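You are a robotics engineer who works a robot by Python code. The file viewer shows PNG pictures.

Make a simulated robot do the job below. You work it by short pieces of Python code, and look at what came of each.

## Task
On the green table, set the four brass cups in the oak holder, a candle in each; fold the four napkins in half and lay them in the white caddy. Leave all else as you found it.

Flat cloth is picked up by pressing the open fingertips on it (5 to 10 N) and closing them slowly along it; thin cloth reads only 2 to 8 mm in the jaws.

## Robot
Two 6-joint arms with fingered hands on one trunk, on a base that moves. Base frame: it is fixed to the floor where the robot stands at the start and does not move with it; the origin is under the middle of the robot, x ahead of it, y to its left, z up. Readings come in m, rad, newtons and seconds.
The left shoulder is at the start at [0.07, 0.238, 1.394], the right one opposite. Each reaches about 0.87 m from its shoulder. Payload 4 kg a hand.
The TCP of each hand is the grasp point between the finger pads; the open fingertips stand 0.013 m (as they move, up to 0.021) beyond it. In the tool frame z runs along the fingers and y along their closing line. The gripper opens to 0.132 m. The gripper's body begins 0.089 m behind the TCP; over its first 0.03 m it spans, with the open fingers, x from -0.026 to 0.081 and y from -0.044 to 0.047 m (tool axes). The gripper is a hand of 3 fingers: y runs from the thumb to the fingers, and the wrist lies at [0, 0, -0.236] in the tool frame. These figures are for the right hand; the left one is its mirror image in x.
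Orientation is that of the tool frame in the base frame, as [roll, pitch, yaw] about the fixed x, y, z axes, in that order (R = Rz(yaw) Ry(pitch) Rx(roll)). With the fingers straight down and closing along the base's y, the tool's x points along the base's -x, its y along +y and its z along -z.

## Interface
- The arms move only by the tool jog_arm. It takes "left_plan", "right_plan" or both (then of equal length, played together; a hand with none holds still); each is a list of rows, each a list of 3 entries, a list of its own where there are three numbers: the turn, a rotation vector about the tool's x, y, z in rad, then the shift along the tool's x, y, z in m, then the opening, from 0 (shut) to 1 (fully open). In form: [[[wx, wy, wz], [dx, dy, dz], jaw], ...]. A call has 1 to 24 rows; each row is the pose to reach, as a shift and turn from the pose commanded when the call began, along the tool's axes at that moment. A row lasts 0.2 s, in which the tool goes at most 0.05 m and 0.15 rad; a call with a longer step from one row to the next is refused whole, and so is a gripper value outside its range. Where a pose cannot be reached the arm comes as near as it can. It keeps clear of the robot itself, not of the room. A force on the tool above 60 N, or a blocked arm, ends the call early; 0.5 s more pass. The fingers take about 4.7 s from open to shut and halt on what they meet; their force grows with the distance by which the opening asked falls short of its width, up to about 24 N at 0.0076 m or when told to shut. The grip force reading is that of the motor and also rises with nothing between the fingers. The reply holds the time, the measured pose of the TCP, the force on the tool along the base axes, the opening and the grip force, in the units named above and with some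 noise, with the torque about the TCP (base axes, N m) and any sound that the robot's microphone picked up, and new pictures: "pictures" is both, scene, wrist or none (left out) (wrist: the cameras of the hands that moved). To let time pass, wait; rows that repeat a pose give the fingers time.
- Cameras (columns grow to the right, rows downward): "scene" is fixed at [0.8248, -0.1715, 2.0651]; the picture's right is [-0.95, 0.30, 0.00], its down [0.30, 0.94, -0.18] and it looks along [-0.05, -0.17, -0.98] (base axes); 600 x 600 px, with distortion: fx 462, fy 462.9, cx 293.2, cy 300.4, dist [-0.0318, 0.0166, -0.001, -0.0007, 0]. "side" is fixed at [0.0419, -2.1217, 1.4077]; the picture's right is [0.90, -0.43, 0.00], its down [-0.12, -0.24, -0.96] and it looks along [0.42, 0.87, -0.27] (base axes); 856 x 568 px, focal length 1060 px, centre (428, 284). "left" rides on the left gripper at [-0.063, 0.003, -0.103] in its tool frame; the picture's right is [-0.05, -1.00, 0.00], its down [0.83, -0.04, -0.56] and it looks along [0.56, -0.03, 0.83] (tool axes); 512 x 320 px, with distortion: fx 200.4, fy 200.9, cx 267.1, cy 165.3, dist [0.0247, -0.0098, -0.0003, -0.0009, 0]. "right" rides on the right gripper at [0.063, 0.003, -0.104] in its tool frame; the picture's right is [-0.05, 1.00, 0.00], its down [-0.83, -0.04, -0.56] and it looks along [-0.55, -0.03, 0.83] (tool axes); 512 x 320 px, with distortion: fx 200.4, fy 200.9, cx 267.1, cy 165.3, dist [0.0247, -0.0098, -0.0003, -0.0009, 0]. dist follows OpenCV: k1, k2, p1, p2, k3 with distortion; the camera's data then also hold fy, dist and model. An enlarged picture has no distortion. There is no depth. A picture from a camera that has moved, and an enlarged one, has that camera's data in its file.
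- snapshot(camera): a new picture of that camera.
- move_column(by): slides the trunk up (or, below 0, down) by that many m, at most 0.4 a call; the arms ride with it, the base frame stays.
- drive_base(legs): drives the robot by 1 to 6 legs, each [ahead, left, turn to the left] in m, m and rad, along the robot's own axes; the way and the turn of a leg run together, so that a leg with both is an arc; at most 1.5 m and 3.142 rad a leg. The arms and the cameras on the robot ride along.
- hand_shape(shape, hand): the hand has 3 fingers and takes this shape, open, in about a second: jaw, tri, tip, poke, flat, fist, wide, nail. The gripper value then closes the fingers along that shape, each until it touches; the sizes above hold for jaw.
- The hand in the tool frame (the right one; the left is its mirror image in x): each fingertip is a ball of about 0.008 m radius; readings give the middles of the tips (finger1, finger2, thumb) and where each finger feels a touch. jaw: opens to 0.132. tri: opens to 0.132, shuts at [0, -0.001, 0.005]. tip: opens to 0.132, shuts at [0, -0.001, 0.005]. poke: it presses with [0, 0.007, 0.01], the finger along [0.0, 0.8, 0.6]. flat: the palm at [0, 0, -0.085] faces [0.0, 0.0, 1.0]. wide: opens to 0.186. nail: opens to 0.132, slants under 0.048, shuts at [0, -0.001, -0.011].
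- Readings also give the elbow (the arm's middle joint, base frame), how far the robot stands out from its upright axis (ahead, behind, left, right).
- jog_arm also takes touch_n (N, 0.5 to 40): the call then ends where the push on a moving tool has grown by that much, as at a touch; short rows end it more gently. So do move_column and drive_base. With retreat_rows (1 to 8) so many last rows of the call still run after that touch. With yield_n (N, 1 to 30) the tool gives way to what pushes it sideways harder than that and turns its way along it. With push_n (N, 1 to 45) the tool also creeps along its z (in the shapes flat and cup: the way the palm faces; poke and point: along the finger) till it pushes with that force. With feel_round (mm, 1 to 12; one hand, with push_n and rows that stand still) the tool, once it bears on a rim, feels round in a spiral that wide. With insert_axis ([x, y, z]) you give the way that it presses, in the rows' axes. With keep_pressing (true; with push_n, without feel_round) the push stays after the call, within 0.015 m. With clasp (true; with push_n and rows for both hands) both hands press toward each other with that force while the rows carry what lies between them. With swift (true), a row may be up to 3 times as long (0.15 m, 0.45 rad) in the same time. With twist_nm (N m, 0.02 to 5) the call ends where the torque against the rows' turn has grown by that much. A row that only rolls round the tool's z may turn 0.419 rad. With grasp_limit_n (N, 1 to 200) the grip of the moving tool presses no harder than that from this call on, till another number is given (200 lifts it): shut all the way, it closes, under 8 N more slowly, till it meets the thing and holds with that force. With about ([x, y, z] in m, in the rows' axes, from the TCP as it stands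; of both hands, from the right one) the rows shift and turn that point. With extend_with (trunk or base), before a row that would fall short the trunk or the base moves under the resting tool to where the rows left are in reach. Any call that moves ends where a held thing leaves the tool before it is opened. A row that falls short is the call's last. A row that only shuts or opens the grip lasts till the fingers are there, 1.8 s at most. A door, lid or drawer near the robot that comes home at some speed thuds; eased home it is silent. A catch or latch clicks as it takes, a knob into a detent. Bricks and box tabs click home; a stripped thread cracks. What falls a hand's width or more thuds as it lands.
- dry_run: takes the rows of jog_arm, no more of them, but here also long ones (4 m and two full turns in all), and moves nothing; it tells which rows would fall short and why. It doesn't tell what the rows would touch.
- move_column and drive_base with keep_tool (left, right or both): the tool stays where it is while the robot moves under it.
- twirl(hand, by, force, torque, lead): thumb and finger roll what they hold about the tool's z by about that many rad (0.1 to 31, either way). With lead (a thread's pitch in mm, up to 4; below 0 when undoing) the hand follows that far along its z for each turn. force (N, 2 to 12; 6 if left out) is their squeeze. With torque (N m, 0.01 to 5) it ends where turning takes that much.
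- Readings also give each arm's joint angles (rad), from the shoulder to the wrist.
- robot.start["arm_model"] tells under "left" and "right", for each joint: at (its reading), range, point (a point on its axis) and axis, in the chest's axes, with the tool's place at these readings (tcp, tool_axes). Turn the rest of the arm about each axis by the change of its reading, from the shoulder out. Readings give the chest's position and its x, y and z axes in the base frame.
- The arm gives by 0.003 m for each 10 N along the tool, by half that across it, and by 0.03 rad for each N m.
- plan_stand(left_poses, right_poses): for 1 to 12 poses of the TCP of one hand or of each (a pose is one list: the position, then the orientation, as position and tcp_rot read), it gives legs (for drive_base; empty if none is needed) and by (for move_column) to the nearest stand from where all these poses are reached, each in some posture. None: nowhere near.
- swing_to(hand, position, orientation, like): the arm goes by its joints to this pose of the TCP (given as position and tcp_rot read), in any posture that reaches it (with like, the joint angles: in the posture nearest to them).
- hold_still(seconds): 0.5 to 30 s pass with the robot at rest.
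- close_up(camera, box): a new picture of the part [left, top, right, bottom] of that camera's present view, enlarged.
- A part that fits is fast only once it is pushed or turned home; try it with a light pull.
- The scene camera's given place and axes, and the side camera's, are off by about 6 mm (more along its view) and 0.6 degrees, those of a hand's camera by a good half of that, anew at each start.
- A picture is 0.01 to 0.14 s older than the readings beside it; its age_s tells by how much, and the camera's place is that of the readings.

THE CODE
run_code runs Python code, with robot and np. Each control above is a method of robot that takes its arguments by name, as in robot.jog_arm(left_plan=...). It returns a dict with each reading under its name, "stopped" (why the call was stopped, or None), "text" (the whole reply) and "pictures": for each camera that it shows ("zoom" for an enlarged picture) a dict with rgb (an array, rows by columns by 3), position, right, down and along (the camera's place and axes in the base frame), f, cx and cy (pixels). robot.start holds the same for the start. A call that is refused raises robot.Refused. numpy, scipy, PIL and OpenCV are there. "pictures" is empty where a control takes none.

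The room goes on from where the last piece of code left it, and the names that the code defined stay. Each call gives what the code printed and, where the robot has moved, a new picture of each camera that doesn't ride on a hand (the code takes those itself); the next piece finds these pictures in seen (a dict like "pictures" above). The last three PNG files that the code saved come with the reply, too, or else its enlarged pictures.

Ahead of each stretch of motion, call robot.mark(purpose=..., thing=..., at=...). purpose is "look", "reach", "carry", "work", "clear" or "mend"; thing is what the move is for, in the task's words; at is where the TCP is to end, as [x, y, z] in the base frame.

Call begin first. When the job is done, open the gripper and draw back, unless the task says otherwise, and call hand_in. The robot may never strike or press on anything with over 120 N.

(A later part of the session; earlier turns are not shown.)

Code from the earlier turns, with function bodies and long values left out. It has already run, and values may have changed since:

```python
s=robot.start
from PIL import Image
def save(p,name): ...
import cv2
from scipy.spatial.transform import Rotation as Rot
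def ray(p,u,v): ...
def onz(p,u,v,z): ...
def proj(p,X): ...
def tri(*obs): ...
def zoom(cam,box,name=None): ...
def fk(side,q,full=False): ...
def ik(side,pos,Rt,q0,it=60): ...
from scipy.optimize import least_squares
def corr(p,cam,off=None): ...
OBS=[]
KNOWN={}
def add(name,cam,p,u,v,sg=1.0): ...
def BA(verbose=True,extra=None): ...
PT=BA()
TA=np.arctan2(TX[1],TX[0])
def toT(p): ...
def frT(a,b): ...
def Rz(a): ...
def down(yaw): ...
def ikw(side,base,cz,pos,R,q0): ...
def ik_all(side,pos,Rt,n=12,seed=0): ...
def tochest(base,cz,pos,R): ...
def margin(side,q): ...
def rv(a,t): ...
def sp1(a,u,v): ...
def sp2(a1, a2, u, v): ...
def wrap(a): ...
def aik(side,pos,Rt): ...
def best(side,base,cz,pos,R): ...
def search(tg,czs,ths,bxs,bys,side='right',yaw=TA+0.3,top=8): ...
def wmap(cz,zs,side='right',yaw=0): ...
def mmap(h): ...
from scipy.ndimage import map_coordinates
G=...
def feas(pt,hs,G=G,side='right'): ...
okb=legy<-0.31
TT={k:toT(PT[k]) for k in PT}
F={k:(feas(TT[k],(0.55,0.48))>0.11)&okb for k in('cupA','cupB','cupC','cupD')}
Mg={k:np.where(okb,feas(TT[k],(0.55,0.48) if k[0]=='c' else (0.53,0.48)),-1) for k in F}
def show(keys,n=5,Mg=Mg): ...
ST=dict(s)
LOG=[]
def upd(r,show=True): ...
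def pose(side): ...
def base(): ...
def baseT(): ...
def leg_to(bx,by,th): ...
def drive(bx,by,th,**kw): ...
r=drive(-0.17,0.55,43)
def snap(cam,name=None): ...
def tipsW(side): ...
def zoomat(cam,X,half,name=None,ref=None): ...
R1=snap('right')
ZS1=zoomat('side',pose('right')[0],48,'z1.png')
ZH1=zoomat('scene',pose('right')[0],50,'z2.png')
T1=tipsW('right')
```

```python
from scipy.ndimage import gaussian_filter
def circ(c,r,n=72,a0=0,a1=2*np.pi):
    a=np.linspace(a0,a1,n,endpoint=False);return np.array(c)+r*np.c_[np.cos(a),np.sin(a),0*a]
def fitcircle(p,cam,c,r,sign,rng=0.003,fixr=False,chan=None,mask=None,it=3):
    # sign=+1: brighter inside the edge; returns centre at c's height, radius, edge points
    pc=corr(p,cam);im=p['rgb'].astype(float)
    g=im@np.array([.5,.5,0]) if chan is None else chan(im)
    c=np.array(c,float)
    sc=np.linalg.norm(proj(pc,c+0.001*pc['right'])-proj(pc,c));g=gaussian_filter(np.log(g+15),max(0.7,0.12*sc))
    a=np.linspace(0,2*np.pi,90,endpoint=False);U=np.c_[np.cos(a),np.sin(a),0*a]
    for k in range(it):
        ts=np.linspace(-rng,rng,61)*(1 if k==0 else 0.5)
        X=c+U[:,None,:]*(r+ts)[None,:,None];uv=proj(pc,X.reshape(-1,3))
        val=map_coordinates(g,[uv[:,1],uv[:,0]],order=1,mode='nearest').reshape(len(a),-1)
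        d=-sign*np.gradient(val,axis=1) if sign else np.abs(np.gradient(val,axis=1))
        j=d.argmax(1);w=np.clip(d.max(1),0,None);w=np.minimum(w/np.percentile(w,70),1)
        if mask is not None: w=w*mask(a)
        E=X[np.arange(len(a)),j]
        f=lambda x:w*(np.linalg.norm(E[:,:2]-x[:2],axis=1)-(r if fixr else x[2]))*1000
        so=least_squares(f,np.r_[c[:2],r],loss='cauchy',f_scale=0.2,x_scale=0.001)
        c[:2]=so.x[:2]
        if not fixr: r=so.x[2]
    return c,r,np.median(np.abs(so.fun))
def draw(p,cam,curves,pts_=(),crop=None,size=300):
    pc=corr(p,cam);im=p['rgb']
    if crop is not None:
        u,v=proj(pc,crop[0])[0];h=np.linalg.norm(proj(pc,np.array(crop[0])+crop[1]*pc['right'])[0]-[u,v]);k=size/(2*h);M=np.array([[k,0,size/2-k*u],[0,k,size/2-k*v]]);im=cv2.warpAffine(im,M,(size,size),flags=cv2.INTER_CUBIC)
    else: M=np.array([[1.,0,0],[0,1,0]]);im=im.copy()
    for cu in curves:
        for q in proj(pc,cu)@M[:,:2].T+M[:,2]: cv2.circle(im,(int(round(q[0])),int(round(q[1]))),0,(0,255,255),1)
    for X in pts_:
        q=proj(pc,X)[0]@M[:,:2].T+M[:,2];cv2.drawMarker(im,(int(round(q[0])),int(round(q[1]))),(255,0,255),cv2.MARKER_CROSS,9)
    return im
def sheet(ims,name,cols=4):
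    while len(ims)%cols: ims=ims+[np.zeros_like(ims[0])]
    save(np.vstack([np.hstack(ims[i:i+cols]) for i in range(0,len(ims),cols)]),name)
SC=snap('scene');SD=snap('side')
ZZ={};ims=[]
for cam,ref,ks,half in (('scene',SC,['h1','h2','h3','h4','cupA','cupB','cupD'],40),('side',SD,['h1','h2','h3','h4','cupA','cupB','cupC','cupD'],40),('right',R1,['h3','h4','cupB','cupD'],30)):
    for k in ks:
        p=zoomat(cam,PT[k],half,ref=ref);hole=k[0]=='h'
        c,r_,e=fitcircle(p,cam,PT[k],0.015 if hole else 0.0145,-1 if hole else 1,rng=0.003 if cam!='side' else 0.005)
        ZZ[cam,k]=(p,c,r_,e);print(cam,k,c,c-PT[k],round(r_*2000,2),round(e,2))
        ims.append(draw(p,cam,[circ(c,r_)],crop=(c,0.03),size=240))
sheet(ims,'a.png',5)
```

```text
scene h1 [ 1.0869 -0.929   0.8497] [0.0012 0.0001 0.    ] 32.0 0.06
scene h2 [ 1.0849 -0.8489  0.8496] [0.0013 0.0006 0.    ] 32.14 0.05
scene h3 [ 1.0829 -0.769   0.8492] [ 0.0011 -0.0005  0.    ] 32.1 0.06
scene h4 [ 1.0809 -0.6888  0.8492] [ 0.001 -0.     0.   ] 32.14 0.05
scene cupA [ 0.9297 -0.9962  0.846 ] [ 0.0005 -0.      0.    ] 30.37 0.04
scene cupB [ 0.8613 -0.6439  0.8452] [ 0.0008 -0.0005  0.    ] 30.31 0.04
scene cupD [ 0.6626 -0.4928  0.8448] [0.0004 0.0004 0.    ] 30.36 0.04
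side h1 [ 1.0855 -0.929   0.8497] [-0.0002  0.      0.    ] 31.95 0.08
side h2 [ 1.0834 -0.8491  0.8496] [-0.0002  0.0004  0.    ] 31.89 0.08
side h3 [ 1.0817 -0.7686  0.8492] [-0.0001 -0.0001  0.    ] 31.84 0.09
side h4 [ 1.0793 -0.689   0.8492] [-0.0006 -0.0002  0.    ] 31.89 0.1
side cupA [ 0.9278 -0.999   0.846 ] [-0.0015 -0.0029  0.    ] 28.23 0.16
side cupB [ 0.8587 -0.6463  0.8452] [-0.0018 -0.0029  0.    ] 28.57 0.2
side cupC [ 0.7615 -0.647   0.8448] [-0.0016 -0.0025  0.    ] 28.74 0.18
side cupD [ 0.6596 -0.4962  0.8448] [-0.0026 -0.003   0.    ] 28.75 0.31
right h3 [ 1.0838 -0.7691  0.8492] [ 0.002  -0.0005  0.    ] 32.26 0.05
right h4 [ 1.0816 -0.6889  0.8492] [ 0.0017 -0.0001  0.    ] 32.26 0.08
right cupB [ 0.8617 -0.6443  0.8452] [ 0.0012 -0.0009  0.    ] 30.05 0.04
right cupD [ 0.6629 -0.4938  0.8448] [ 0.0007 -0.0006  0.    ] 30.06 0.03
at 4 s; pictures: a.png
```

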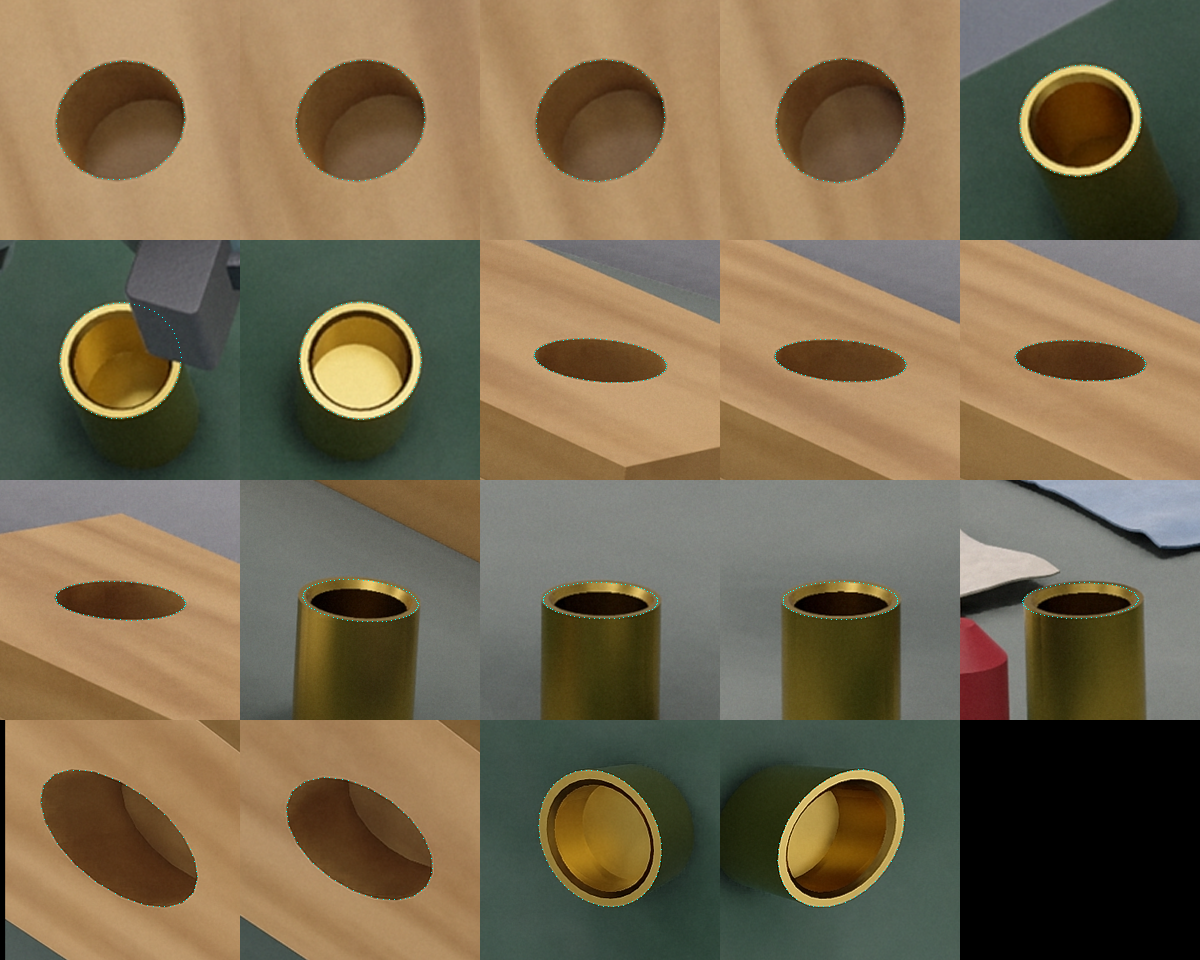

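```python
OBS[:]=[o for o in OBS if not ((o[1],o[0]) in ZZ and o[1] in('scene','side') and not (o[1]=='side' and o[0][0]=='c'))]
def addfit(k,cam,p,c,sg_mm):
    pc=corr(p,cam);uv=proj(pc,c)[0];sc=np.linalg.norm(proj(pc,c+0.001*pc['right'])[0]-uv);add(k,cam,p,*uv,sg_mm*sc)
for (cam,k),(p,c,r_,e) in ZZ.items():
    if cam=='side' and k[0]=='c': continue
    addfit(k,cam,p,c,0.2 if cam!='right' else 0.4)
for i in range(3): KNOWN[f't1_{i}']=(T1[i],0.0008)
add('t1_0','side',ZS1,172,299,2);add('t1_2','side',ZS1,694,302,2);add('t1_0','scene',ZH1,497,329,4);add('t1_1','scene',ZH1,478,384,4);add('t1_2','scene',ZH1,113,252,8)
def extra(P):
    r=[]
    for g,sg in ((['h1','h2','h3','h4'],0.0001),(['cupA','cupB','cupC','cupD'],0.0001),(['c1','c2','c3','c4'],0.0002),(['caddy_nr','caddy_nl','caddy_fr','caddy_fl'],0.0005),(['tabL','tabcorner_near','tabcorner_far'],0.002)):
        z=np.array([P[k][2] for k in g]);r+=list((z-z.mean())/sg)
    return r
PT=BA(extra=extra)
for k in PT:
    if k[0] in 'hc' and k[1]!='r' or k[:3]=='tab': print(k,PT[k])

def yawof(R): return np.arctan2(-R[1,0],-R[0,0])
def curve(wps,rad=0.03):
    W=[np.array(w,float) for w in wps];P=[W[0]]
    for i in range(1,len(W)-1):
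        a=W[i-1]-W[i];b=W[i+1]-W[i];la,lb=np.linalg.norm(a),np.linalg.norm(b)
        if la<1e-6 or lb<1e-6: continue
        ra=rad[i-1] if np.ndim(rad) else rad
        A=W[i]+a/la*min(ra,la*(0.5 if i>1 else 0.9));B=W[i]+b/lb*min(ra,lb*(0.5 if i<len(W)-2 else 0.9))
        for t in np.linspace(0,1,12): P.append((1-t)**2*A+2*t*(1-t)*W[i]+t*t*B)
    P.append(W[-1]);P=np.array(P);sL=np.r_[0,np.cumsum(np.linalg.norm(np.diff(P,axis=0),axis=1))]
    return P,sL
def prof(n,ramp=2.0):
    v=np.array([min(1,(i+1)/(ramp+1),(n-i)/(ramp+1)) for i in range(n)]);return np.cumsum(v)/v.sum()
def plan(side,wps,R1=None,step=0.04,rad=0.03,n=None,rot_span=(0,1),wstep=0.12):
    p0,R0_=pose(side);P,sL=curve([p0]+list(wps),rad);R1=R0_ if R1 is None else R1
    w=Rot.from_matrix(R0_.T@R1).as_rotvec();an=np.linalg.norm(w)
    if n is None:
        n=1
        while True:
            d=np.diff(np.r_[0,prof(n)]).max()
            if d*sL[-1]<=step and d*an/(rot_span[1]-rot_span[0])<=wstep: break
            n+=1
    out=[]
    for t in prof(n):
        x=np.array([np.interp(t*sL[-1],sL,P[:,i]) for i in range(3)])
        out.append((x,R0_@Rot.from_rotvec(w*np.clip((t-rot_span[0])/(rot_span[1]-rot_span[0]),0,1)).as_matrix()))
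    return out
JAW={'left':1.0,'right':1.0}
def rows(side,poses,jaw=None,ref=None):
    p0,R0_=pose(side) if ref is None else ref;jaw=JAW[side] if jaw is None else jaw
    J=jaw if np.ndim(jaw) else [jaw]*len(poses)
    return [[Rot.from_matrix(R0_.T@R).as_rotvec().tolist(),(R0_.T@(x-p0)).tolist(),float(j)] for (x,R),j in zip(poses,J)]
def check(side,poses):
    b=base();cz=ST['chest position'][2];ms=[best(side,b,cz,x,R) for x,R in poses]
    i=int(np.argmin([m[1][0] for m in ms]));print(side,'rows',len(poses),'least margin %.2f joint %d at row %d'%(*ms[i][1],i));return ms[i][1][0]
def rep(r,sides=('right',)):
    for sd in sides:
        print(sd,'t',r['time_s'],'stop',r['stopped'],'pos',r[sd+'_position'],'rot',r[sd+'_tcp_rot'],'F',r[sd+'_wrist_force'],'w',r[sd+'_gripper_width'],'gf',r[sd+'_gripper_force'])
    known=set(s.keys())
    ex={k:v for k,v in r.items() if k not in known}
    if ex: print('   ',ex)
def run(side,poses,jaw=None,ref=None,**kw):
    rw=rows(side,poses,jaw,ref);r=upd(robot.jog_arm(**{side+'_plan':rw},**kw));JAW[side]=rw[-1][2];rep(r,(side,));return r
def go(side,wps,R1=None,jaw=None,step=0.04,rad=0.03,n=None,rot_span=(0,1),minm=0.0,**kw):
    ps=plan(side,wps,R1,step,rad,n,rot_span)
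    assert check(side,ps)>=minm,'reach'
    return run(side,ps,jaw,**kw)
yaw0=base()[2]
ps=plan('right',[np.r_[PT['cupD'][:2],0.93],np.r_[PT['cupD'][:2],0.885]],down(yaw0));check('right',ps)
print(robot.dry_run(right_plan=rows('right',ps,0.42))['text'])
```

```text
scene [ 0.0004 -0.0053 -0.0003 -0.0019  0.0001 -0.0009]
side [-0.0001 -0.0055  0.004  -0.0018  0.0004 -0.0083]
left [-0.0009 -0.0008  0.0002 -0.001   0.0007  0.0018]
right [-0.0009  0.0037  0.0064  0.003  -0.0006 -0.0039]
 big righttip0 scene [ 2.25   -2.5204]
 big righttip1 scene [ 3.1573 -1.7917]
 big righttip2 scene [ 3.9065 -0.5555]
 big lefttip2 scene [4.2239 5.3342]
 big lefttip0 scene [2.5913 2.5919]
 big red_nr side [-2.8955  0.5621]
 big red_fl side [-3.998 -0.267]
 big pink_nr side [-3.3494 -0.2669]
 big pink_fl side [-4.9498 -0.1473]
 big t1_0 scene [-3.0359 -1.5833]
 big t1_2 scene [8.9185 0.05  ]
c1 [ 0.5599 -0.6813  0.9086]
c2 [ 0.5453 -0.6074  0.9086]
c3 [ 0.531  -0.5339  0.9085]
c4 [ 0.5165 -0.46    0.9086]
caddy_fl [ 0.8535 -0.7497  0.8443]
caddy_fr [ 0.8981 -0.9401  0.8448]
caddy_nl [ 0.5571 -0.8203  0.8447]
caddy_nr [ 0.6012 -1.0093  0.8446]
cupA [ 0.9293 -0.9954  0.8438]
cupB [ 0.8608 -0.6431  0.8438]
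cupC [ 0.7629 -0.6437  0.8437]
cupD [ 0.6622 -0.4922  0.8437]
h1 [ 1.0863 -0.9281  0.8475]
h2 [ 1.0843 -0.848   0.8475]
h3 [ 1.0822 -0.7681  0.8475]
h4 [ 1.0802 -0.688   0.8475]
tabL [0.2894 0.195  0.7987]
tabcorner_far [ 1.2712 -0.974   0.8002]
tabcorner_near [ 0.5945 -1.1264  0.7979]
right rows 9 least margin -0.03 joint 5 at row 4
right hand would fall short: row 5, 6 (row 5: joint 5 at its end (1 is at the shoulder); short by 0.024 m and 0.0 rad; another posture of the arm reaches the last pose; with extend_with the robot looks for a place from which the rows are in reach)
right fingertips at the last pose, as now bent (base frame): [[0.594, -0.463, 0.881], [0.607, -0.443, 0.881], [0.724, -0.536, 0.882]]
at 4 s; pictures: scene, side
```

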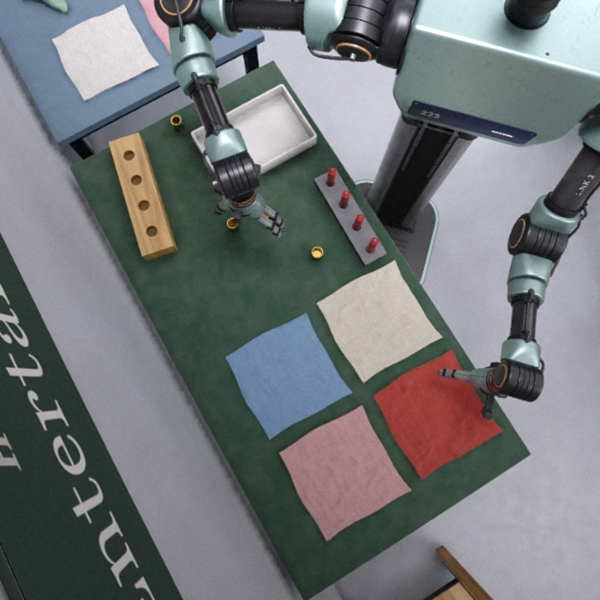

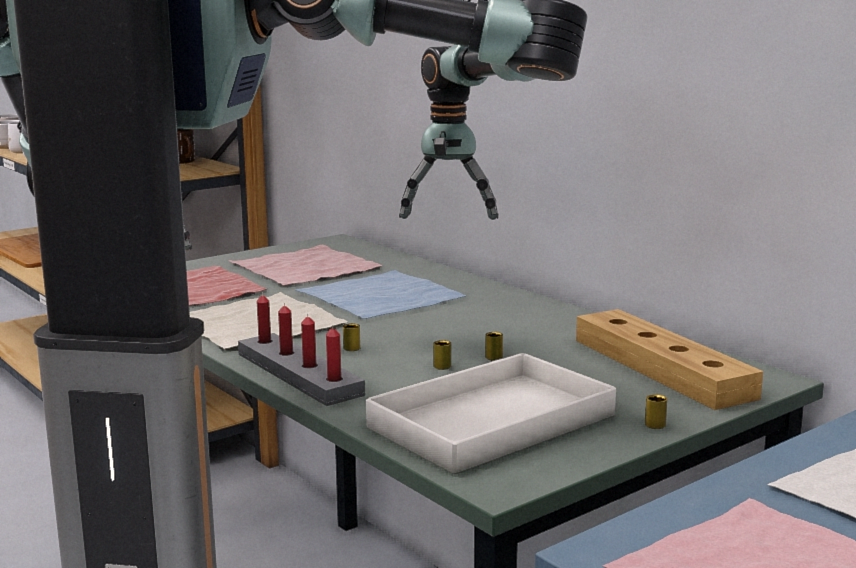

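```python
ims=[]
p=ZZ['right','h3'][0];c=fitcircle(p,'right',PT['h3'],0.016,-1)[0]
ims.append(draw(p,'right',[circ(c-[0,0,d],0.016,120) for d in (0,0.02,0.025)],crop=(c,0.03),size=400))
p=ZZ['scene','h3'][0];c=fitcircle(p,'scene',PT['h3'],0.016,-1)[0]
ims.append(draw(p,'scene',[circ(c-[0,0,d],0.016,120) for d in (0,0.02,0.025)],crop=(c,0.03),size=400))
p=ZZ['side','cupC'][0];c=PT['cupC']
ims.append(draw(p,'side',[circ(c-[0,0,d],0.015,120) for d in (0,0.04,0.045)],crop=(c-[0,0,0.02],0.035),size=400))
p=ZZ['scene','cupD'][0];c=PT['cupD']
ims.append(draw(p,'scene',[circ(c,0.015,120),circ(c-[0,0,0.002],0.0112,120),circ(c-[0,0,0.025],0.0112,120),circ(c-[0,0,0.03],0.0112,120)],crop=(c,0.03),size=400))
p=zoomat('side',PT['c1']-[0,0,0.045],48,ref=SD);c=PT['c1']
ims.append(draw(p,'side',[circ(c-[0,0,d],0.0105,120) for d in (0.01,0.04,0.08)],[c],crop=(c-[0,0,0.045],0.065),size=400))
p=ZZ['right','cupD'][0];c=PT['cupD']
ims.append(draw(p,'right',[circ(c,0.015,120),circ(c-[0,0,0.002],0.0112,120),circ(c-[0,0,0.025],0.0112,120),circ(c-[0,0,0.03],0.0112,120)],crop=(c,0.03),size=400))
sheet(ims,'a.png',3)
def RB(x,y,z):
    b=base();return np.r_[b[:2]+Rz(b[2])[:2,:2]@[x,y],z]
def inB(p):
    b=base();return np.r_[Rz(-b[2])[:2,:2]@(np.array(p[:2])-b[:2]),p[2]]
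print(inB(PT['cupD']),inB(PT['h4']),inB(PT['h3']),inB(PT['cupC']))
ps=plan('right',[RB(0.335,-0.30,0.90),np.r_[PT['cupD'][:2],0.88]],down(yaw0),rad=0.08,step=0.025);check('right',ps)
print(robot.dry_run(right_plan=rows('right',ps,0.42))['text'])
```

```text
[ 0.3132 -0.2199  0.8437] [ 0.3862 -0.6757  0.8475] [ 0.3211 -0.7223  0.8475] [ 0.2445 -0.3883  0.8437]
right rows 12 least margin 0.15 joint 5 at row 5
every row is in reach
right fingertips at the last pose, as now bent (base frame): [[0.594, -0.462, 0.876], [0.607, -0.443, 0.876], [0.724, -0.536, 0.877]]
at 4 s; pictures: scene, side, a.png
```

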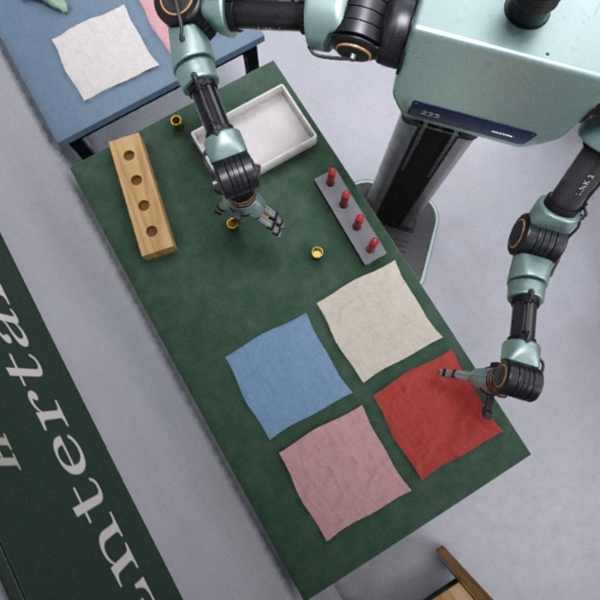

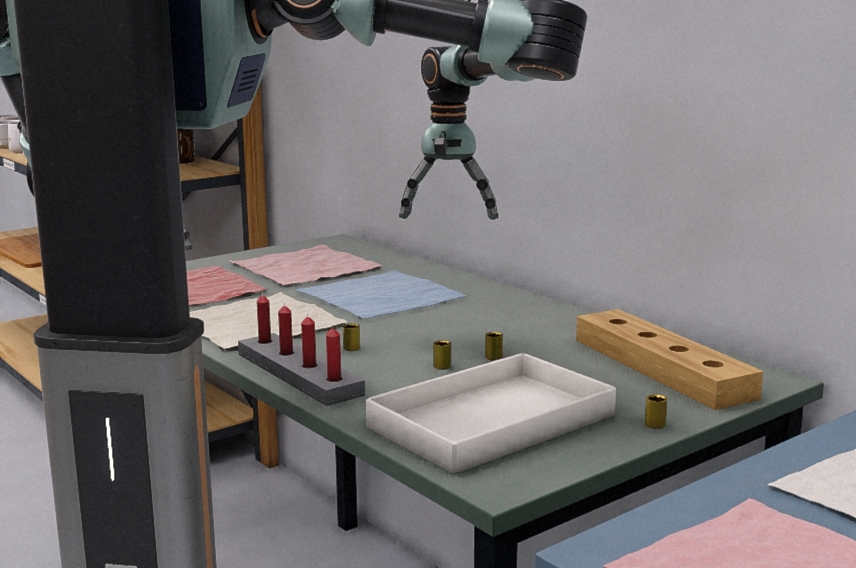

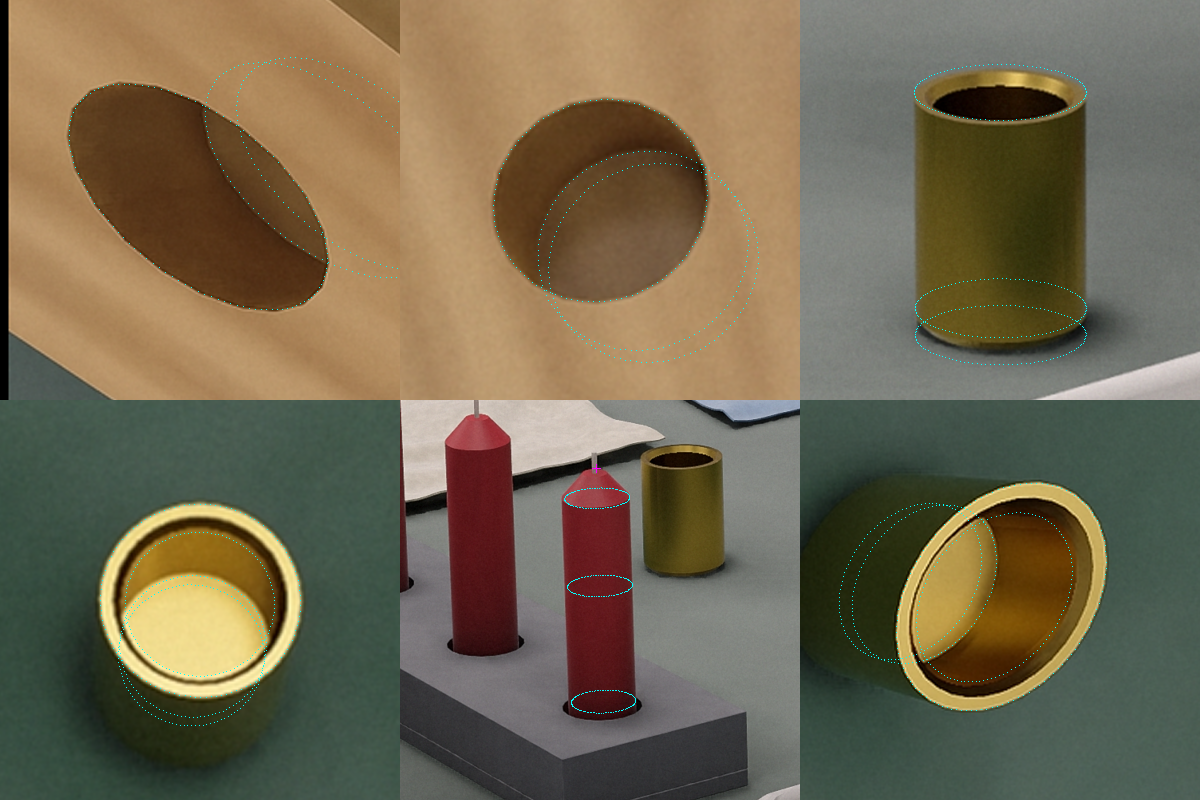

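```python
ps=plan('right',[RB(0.335,-0.30,0.905),np.r_[PT['cupD'][:2],0.88]],down(yaw0),rad=0.08,step=0.025);check('right',ps)
r=run('right',ps,0.38)
print(r['right_fingertips'],r['chest position'])
R2=snap('right');Image.fromarray(R2['rgb']).resize((1024,640),Image.LANCZOS).save('r.png')
p=zoomat('right',PT['cupD'],45,ref=R2);c,r_,e=fitcircle(p,'right',PT['cupD'],0.015,1);print(c,c-PT['cupD'],r_*2,e);ZD2=(p,c)
save(draw(p,'right',[circ(c,r_)]),'a.png')
```

```text
right rows 12 least margin 0.15 joint 5 at row 5
right t 7.6 stop None pos [0.6617, -0.4938, 0.8809] rot [-3.142, -0.002, -2.168] F [-0.1, 0.0, 0.0] w 0.0509 gf 0.0
    {"right joints allow a turn about the tool's z of": [4.538, -1.396]}
[[0.0119, 0.0327, 0.0042], [-0.0121, 0.0329, 0.0047], [-0.0003, -0.0341, 0.005]] [0.3045, -0.6273, 1.3937]
[ 0.6624 -0.4924  0.8437] [ 0.0002 -0.0002  0.    ] 0.03007376910882603 0.022823098457529466
at 8 s; pictures: scene, side, r.png, a.png
```

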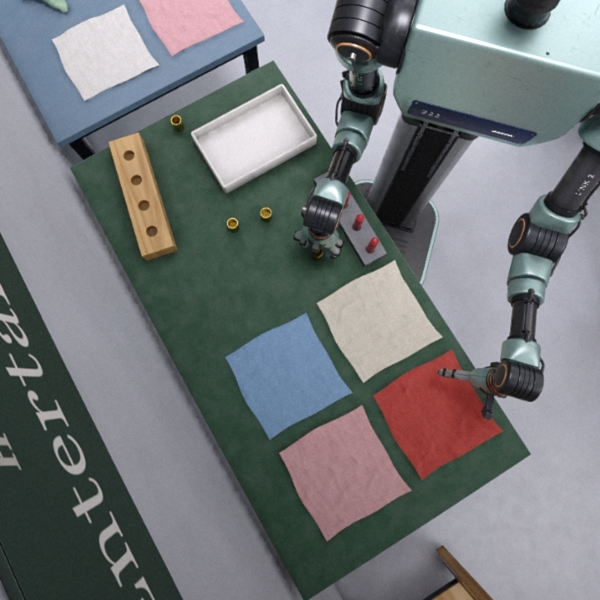

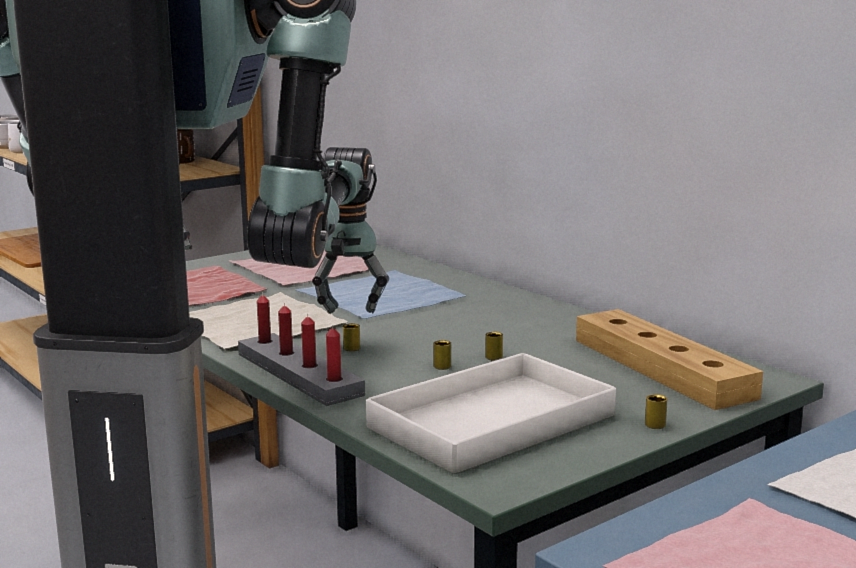

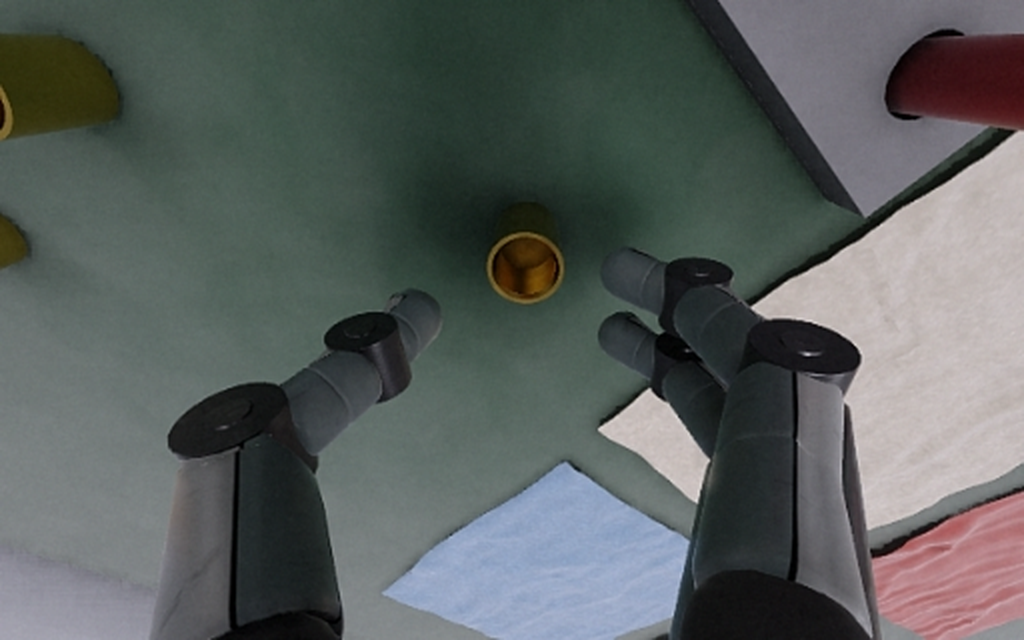

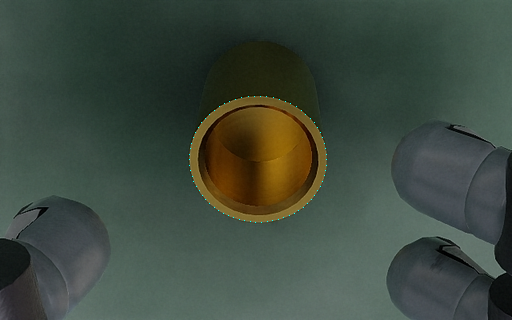

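```python
def ball(p,cam,c,r=0.008):
    d=c-corr(p,cam)['position'];d/=np.linalg.norm(d);u=np.cross(d,[0,0,1.]);u/=np.linalg.norm(u);v=np.cross(d,u);a=np.linspace(0,2*np.pi,60)
    return c+r*(np.cos(a)[:,None]*u+np.sin(a)[:,None]*v)
save(cv2.resize(draw(ZD2[0],'right',[ball(ZD2[0],'right',t) for t in tipsW('right')]),None,fx=2,fy=2),'b.png')
addfit('cupD','right',*ZD2,0.3)
Rg=down(yaw0)
g=np.r_[ZD2[1][:2],0.839]-0.001*Rg[:,1]
r=go('right',[g+[0,0,0.02],g],Rg,step=0.015,rad=0.01)
r=run('right',[pose('right')],0.0,grasp_limit_n=14)
print(r['text'])
p=zoomat('right',PT['cupD'],50);c,r_,e=fitcircle(p,'right',PT['cupD'],0.015,1);print(c,c-PT['cupD'],r_*2,e)
save(draw(p,'right',[circ(c,r_)]),'a.png')
```

```text
right rows 4 least margin 0.25 joint 5 at row 0
right t 8.9 stop None pos [0.6639, -0.4934, 0.8397] rot [-3.142, -0.002, -2.168] F [0.0, 0.0, 0.2] w 0.0509 gf 0.1
    {"right joints allow a turn about the tool's z of": [4.538, -1.396]}
right t 11.0 stop None pos [0.6631, -0.4936, 0.8396] rot [3.14, -0.002, -2.168] F [0.3, -0.3, 0.2] w 0.0236 gf 12.8
    {'left_mean force': [-0.13, 0.06, 0.02], 'right_mean force': [-0.04, -0.02, 0.16], 'right_touch': [[0.008, 0.0137, 0.005], [-0.0094, 0.0142, 0.0048], [0.0013, -0.0124, 0.0033]], "right joints allow a turn about the tool's z of": [4.538, -1.396]}
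time_s: 11.0
left_position: [0.4125, -0.0451, 0.9213]
left_tcp_rot: [3.14, -0.002, -2.168]
left_wrist_force: [-0.2, 0.1, 0.0]
left_mean force: [-0.13, 0.06, 0.02]
left_moment: [-0.02, -0.03, 0.02]
left_gripper_width: 0.1319
left_gripper_force: 0.1
left_shape: jaw
left_fingertips: [[-0.0121, 0.0736, 0.0044], [0.0114, 0.0736, 0.0052], [0.0004, -0.0748, 0.0046]]
left_joint angles: [0.424, 0.002, 0.0, 1.382, 0.0, -1.806, 1.571]
left_elbow: [0.235, -0.306, 1.114]
right_position: [0.6631, -0.4936, 0.8396]
right_tcp_rot: [3.14, -0.002, -2.168]
right_wrist_force: [0.3, -0.3, 0.2]
right_mean force: [-0.04, -0.02, 0.16]
right_moment: [0.0, -0.01, 0.01]
right_gripper_width: 0.0236
right_gripper_force: 12.8
right_shape: jaw
right_fingertips: [[0.0129, 0.0189, 0.0054], [-0.0114, 0.0203, 0.005], [0.0006, -0.0192, 0.0031]]
right_touch: [[0.008, 0.0137, 0.005], [-0.0094, 0.0142, 0.0048], [0.0013, -0.0124, 0.0033]]
right_joint angles: [-0.325, -0.073, 0.0, 1.976, -0.07, -1.651, -1.6]
right_elbow: [0.478, -0.753, 1.082]
right joints allow a turn about the tool's z of: [4.538, -1.396]
trunk travel left (down, up): [-0.84, 0.1]
robot x, y, heading: [0.3044, -0.6279, 0.974]
stands out: [0.63, 0.25, 0.32, 0.3]
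chest position: [0.3048, -0.6275, 1.3937]
chest axes: [[0.5626, 0.8268, -0.0018], [-0.8268, 0.5626, 0.0], [0.001, 0.0015, 1.0]]
[ 0.6624 -0.492   0.8437] [0.0002 0.0002 0.    ] 0.030124922333893946 0.04398511916880318
at 11 s; pictures: scene, side, b.png, a.png
```

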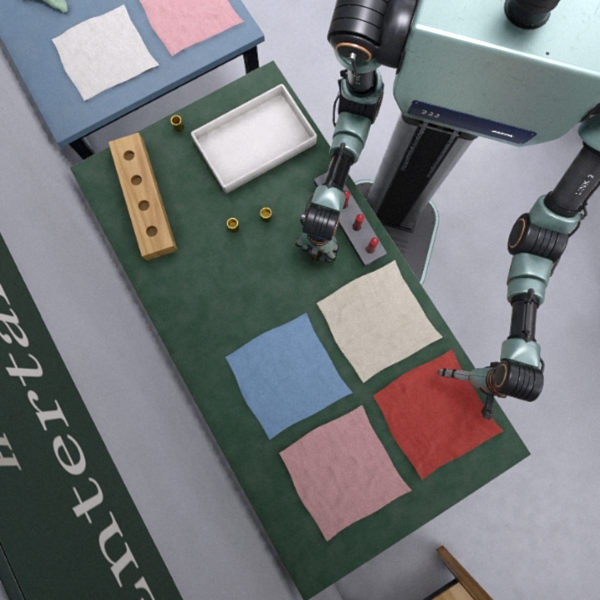

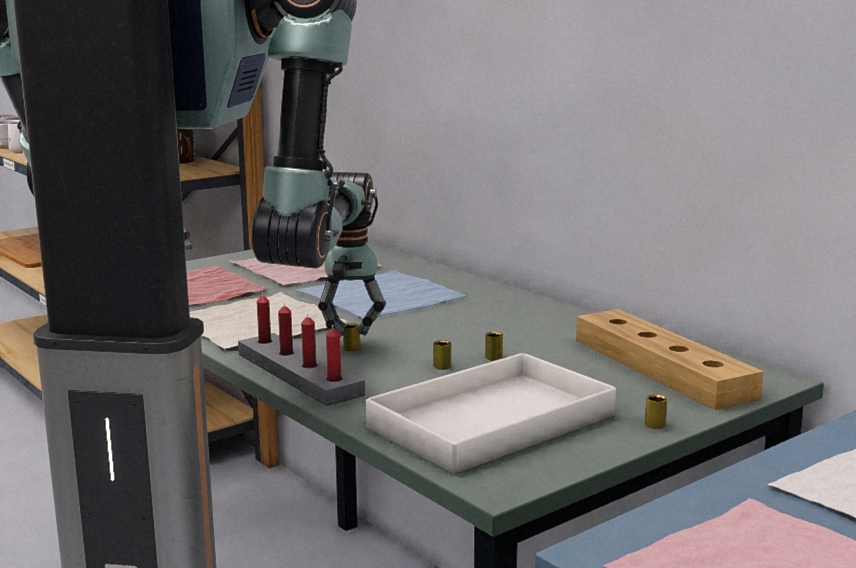

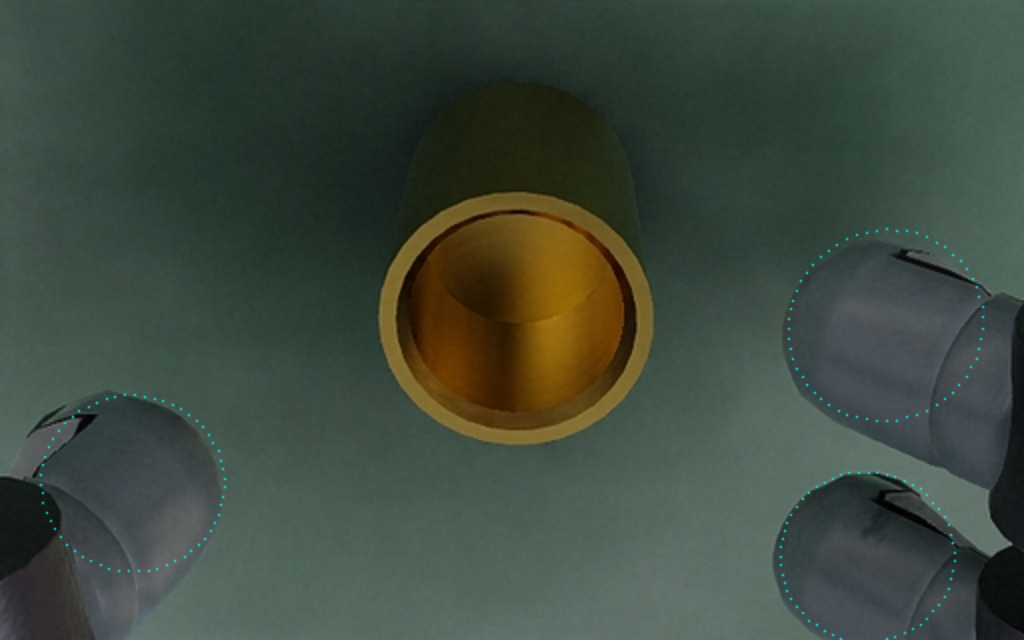

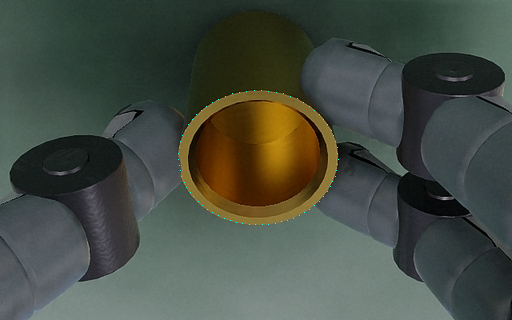

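```python
def inhand(c,side='right'):
    p,R=pose(side);return R.T@(c-p)
HELD=inhand(c);print(HELD)
def tcp_for(top,R): return np.array(top)-R@HELD
robot.mark(purpose='carry',thing='brass cup',at=[*map(float,PT['h4'][:2]),0.866])
hov=tcp_for(PT['h4']+[0,0,0.042+0.018],Rg)
p0=pose('right')[0]
r=go('right',[p0+[0,0,0.06],RB(0.41,-0.45,0.915),hov+[0,0,0.012],hov],Rg,rad=[0.04,0.1,0.02],step=0.04)
def look_held(hole):
    ref=snap('right');p0,R=pose('right');top=p0+R@HELD
    p=zoomat('right',top-[0,0,0.03],55,ref=ref)
    c,r_,e=fitcircle(p,'right',top,0.015,1);print('cup top',c,'moved in hand',inhand(c)-HELD,round(r_*2000,2),round(e,2))
    dirn=np.arctan2(R[1,0],R[0,0])
    h,rh,e=fitcircle(p,'right',PT[hole],0.016,-1,fixr=True,mask=lambda a:(np.abs(wrap(a-dirn))<1.3)*1.0);print('hole',h,h-PT[hole],round(e,2))
    save(cv2.resize(draw(p,'right',[circ(c,r_),circ(c-[0,0,0.0405],0.015),circ(h,0.016)]),None,fx=2,fy=2),'a.png')
    return c,h,p
c,h,p=look_held('h4')
zoomat('side',c-[0,0,0.03],48,'b.png')
```

```text
[-0.001   0.0015 -0.0041]
right rows 16 least margin 0.15 joint 5 at row 2
right t 15.3 stop None pos [1.0809, -0.6884, 0.9038] rot [-3.142, 0.009, -2.166] F [0.1, -0.1, -1.3] w 0.0228 gf 13.6
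    {'right_touch': [[0.0083, 0.0144, 0.0055], [-0.0092, 0.0146, 0.0047], [0.0008, -0.0117, 0.0034]], "right joints allow a turn about the tool's z of": [5.061, -0.873]}
cup top [ 1.0802 -0.6873  0.908 ] moved in hand [ 0.0004 -0.0003 -0.    ] 30.13 0.05
hole [ 1.08   -0.6877  0.8475] [-0.0002  0.0003  0.    ] 0.0
at 15 s; pictures: scene, side, a.png, b.png
```

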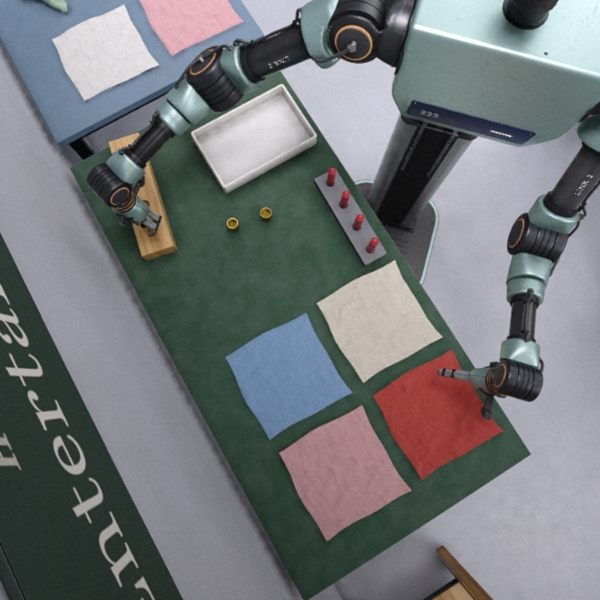

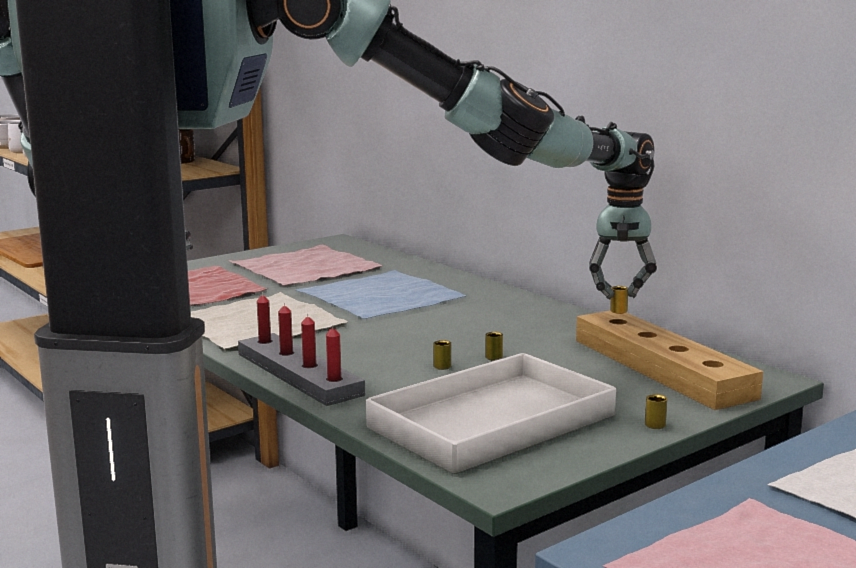

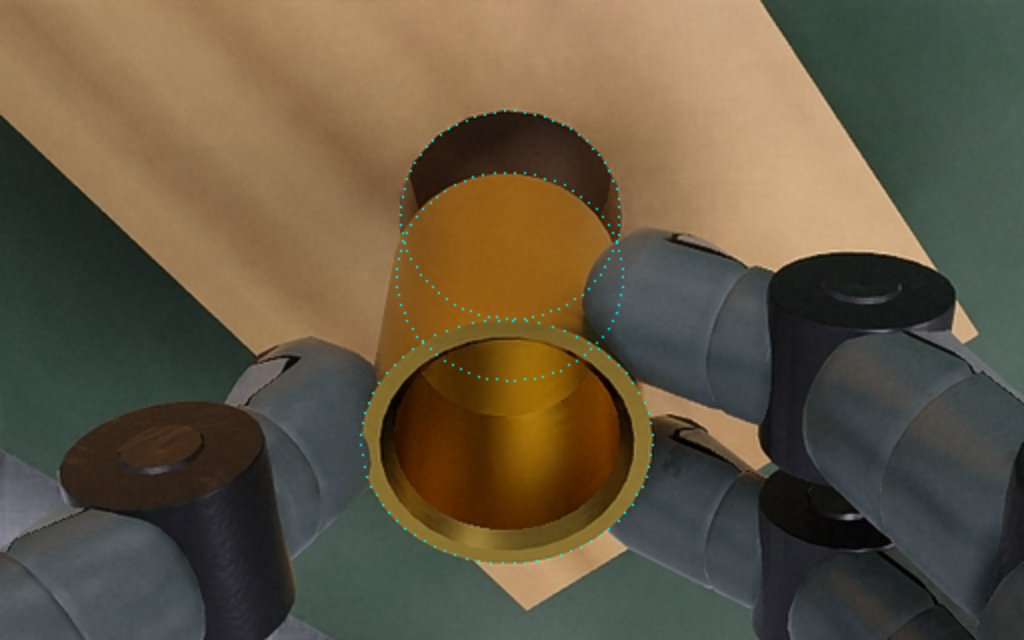

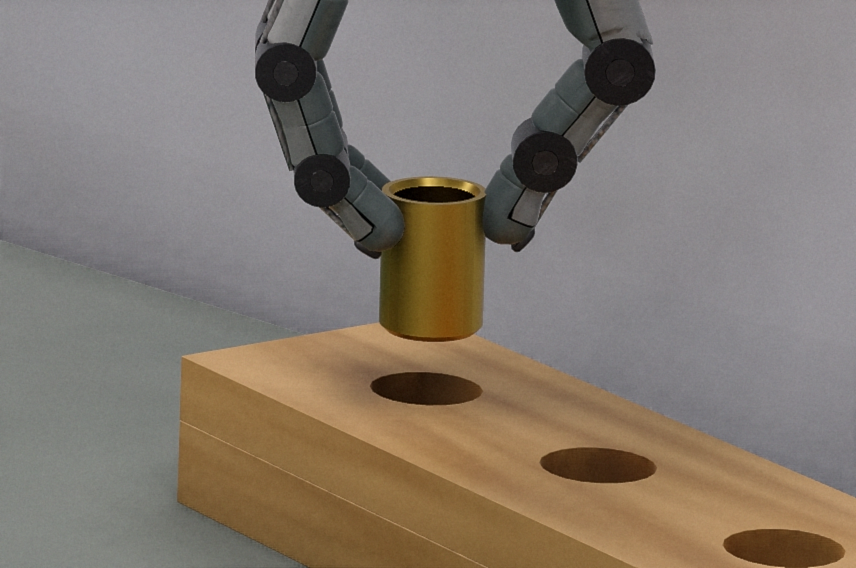

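```python
p0,Rc=pose('right');d=h-c;d[2]=0
tgt=p0+d;tgt[2]=0.8654-0.002
r=go('right',[p0+d+[0,0,-0.012],tgt],Rc,step=0.005,rad=0.005,touch_n=4)
zoomat('side',PT['h4']+[0,0,0.01],48,'b.png')
```

```text
right rows 11 least margin 0.27 joint 3 at row 10
right t 17.8 stop None pos [1.0808, -0.6894, 0.8655] rot [-3.142, 0.009, -2.166] F [0.4, -0.4, 0.5] w 0.0228 gf 13.9
    {'right_touch': [[0.0079, 0.0141, 0.0049], [-0.0093, 0.0143, 0.0048], [0.0006, -0.0123, 0.0038]], "right joints allow a turn about the tool's z of": [5.061, -0.698]}
at 18 s; pictures: scene, side, b.png
```

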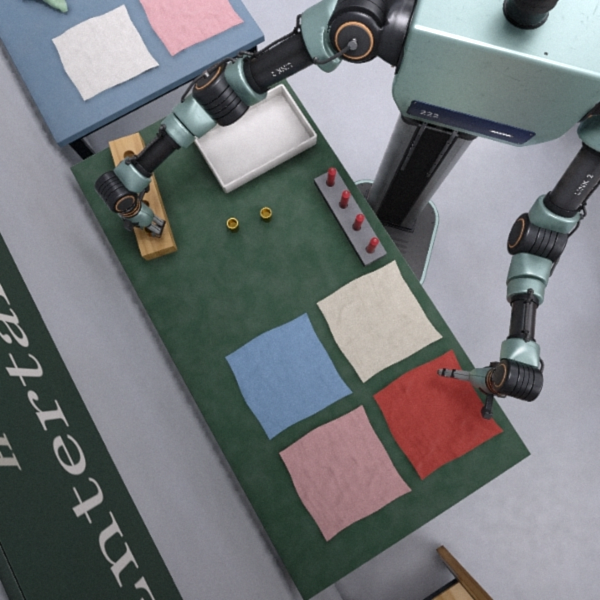

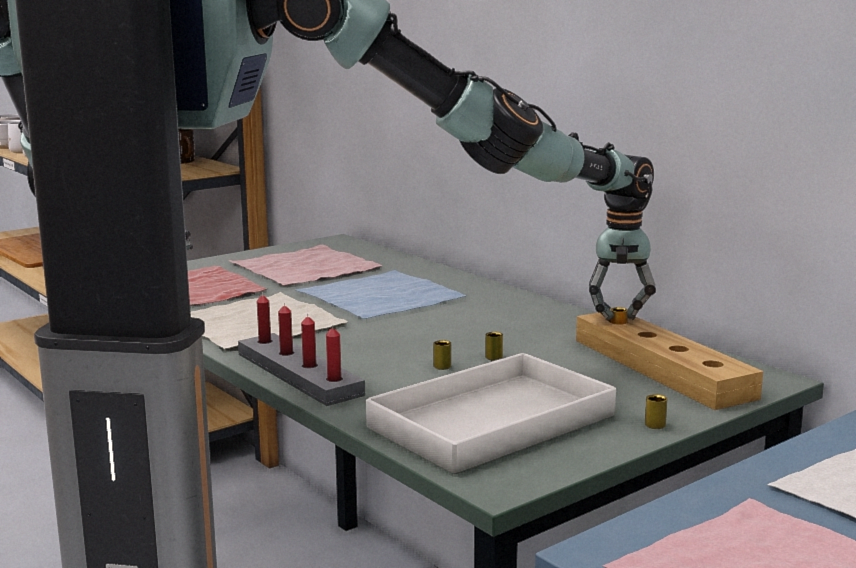

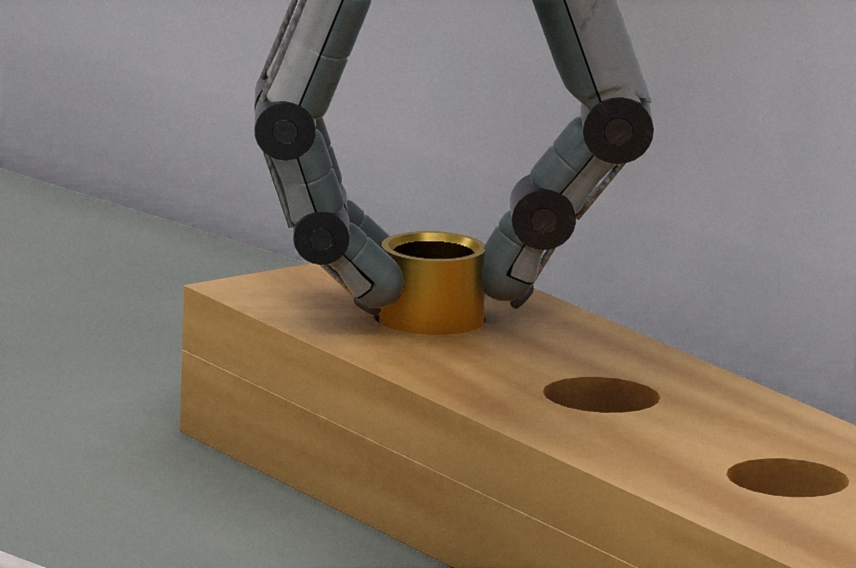

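```python
for k in ('cupC','cupB'):
    print(k,inB(PT[k]))
    for z in (0.84,0.87,0.89,0.91):
        q,m=best('right',base(),1.3937,np.r_[PT[k][:2],z],Rg);print(z,None if q is None else q.round(2),m)
for z in (0.865,0.89,0.91,0.93):
    q,m=best('right',base(),1.3937,np.r_[PT['h3'][:2],z],Rg);print('h3',z,None if q is None else q.round(2),m)
show(['cupA','cupC','h1','h2']);show(['cupA','cupB','h1','h2'])
p0=pose('right')[0]
ps=plan('right',[p0+[0,0,0.04],RB(0.33,-0.45,0.895),np.r_[PT['cupC'][:2],0.885],np.r_[PT['cupC'][:2],0.87]],Rg,rad=[0.02,0.08,0.02]);check('right',ps)
print(robot.dry_run(right_plan=rows('right',ps,0.42))['text'])
```

```text
cupC [ 0.2446 -0.3881  0.8437]
0.84 [-0.63  0.77  0.    2.    0.63 -1.27 -1.26] (np.float64(0.5088412214631348), np.int64(3))
0.87 [-0.69  0.93  0.    2.1   0.71 -1.25 -1.13] (np.float64(0.41566915567169227), np.int64(3))
0.89 [-0.74  1.07  0.    2.16  0.77 -1.2  -1.02] (np.float64(0.35718816147237975), np.int64(3))
0.91 [-0.82  1.3   0.    2.21  0.85 -1.07 -0.86] (np.float64(0.30160016500040454), np.int64(3))
cupB [ 0.3001 -0.4688  0.8438]
0.84 [-0.45  0.89  0.    1.74  0.84 -1.23 -1.43] (np.float64(0.6987889321191942), np.int64(0))
0.87 [-0.52  1.03  0.    1.83  0.93 -1.2  -1.33] (np.float64(0.6334025913019077), np.int64(0))
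0.89 [-0.58  1.16  0.    1.89  1.01 -1.14 -1.25] (np.float64(0.573625263266138), np.int64(0))
0.91 [-0.68  1.37  0.    1.94  1.12 -1.01 -1.14] (np.float64(0.4669625035176961), np.int64(0))
h3 0.865 [ 0.15  0.98  0.    0.68  1.06 -1.23 -2.32] (np.float64(0.2306984230622427), np.int64(3))
h3 0.89 [ 0.05  1.05  0.    0.81  1.14 -1.26 -2.25] (np.float64(0.32192890132222857), np.int64(3))
h3 0.91 [-0.02  1.11  0.    0.89  1.21 -1.27 -2.2 ] (np.float64(0.37953667370808203), np.int64(3))
h3 0.93 [-0.1   1.17  0.    0.96  1.29 -1.27 -2.16] (np.float64(0.42810491781175347), np.int64(3))
['cupA', 'cupC', 'h1', 'h2'] [((-0.18), (0.39), 25, (0.09)), ((-0.2), (0.33), 30, (0.08)), ((-0.2), (0.3), 30, (0.06)), ((-0.18), (0.33), 30, (0.05)), ((-0.16), (0.45), 20, (0.04))]
['cupA', 'cupB', 'h1', 'h2'] [((-0.18), (0.3), 30, (0.22)), ((-0.16), (0.36), 25, (0.18)), ((-0.16), (0.33), 25, (0.17)), ((-0.16), (0.39), 20, (0.17)), ((-0.14), (0.42), 20, (0.16))]
right rows 12 least margin 0.32 joint 3 at row 0
every row is in reach
right fingertips at the last pose, as now bent (base frame): [[0.74, -0.643, 0.863], [0.754, -0.623, 0.863], [0.779, -0.654, 0.864]]
at 18 s; pictures: scene, side
```

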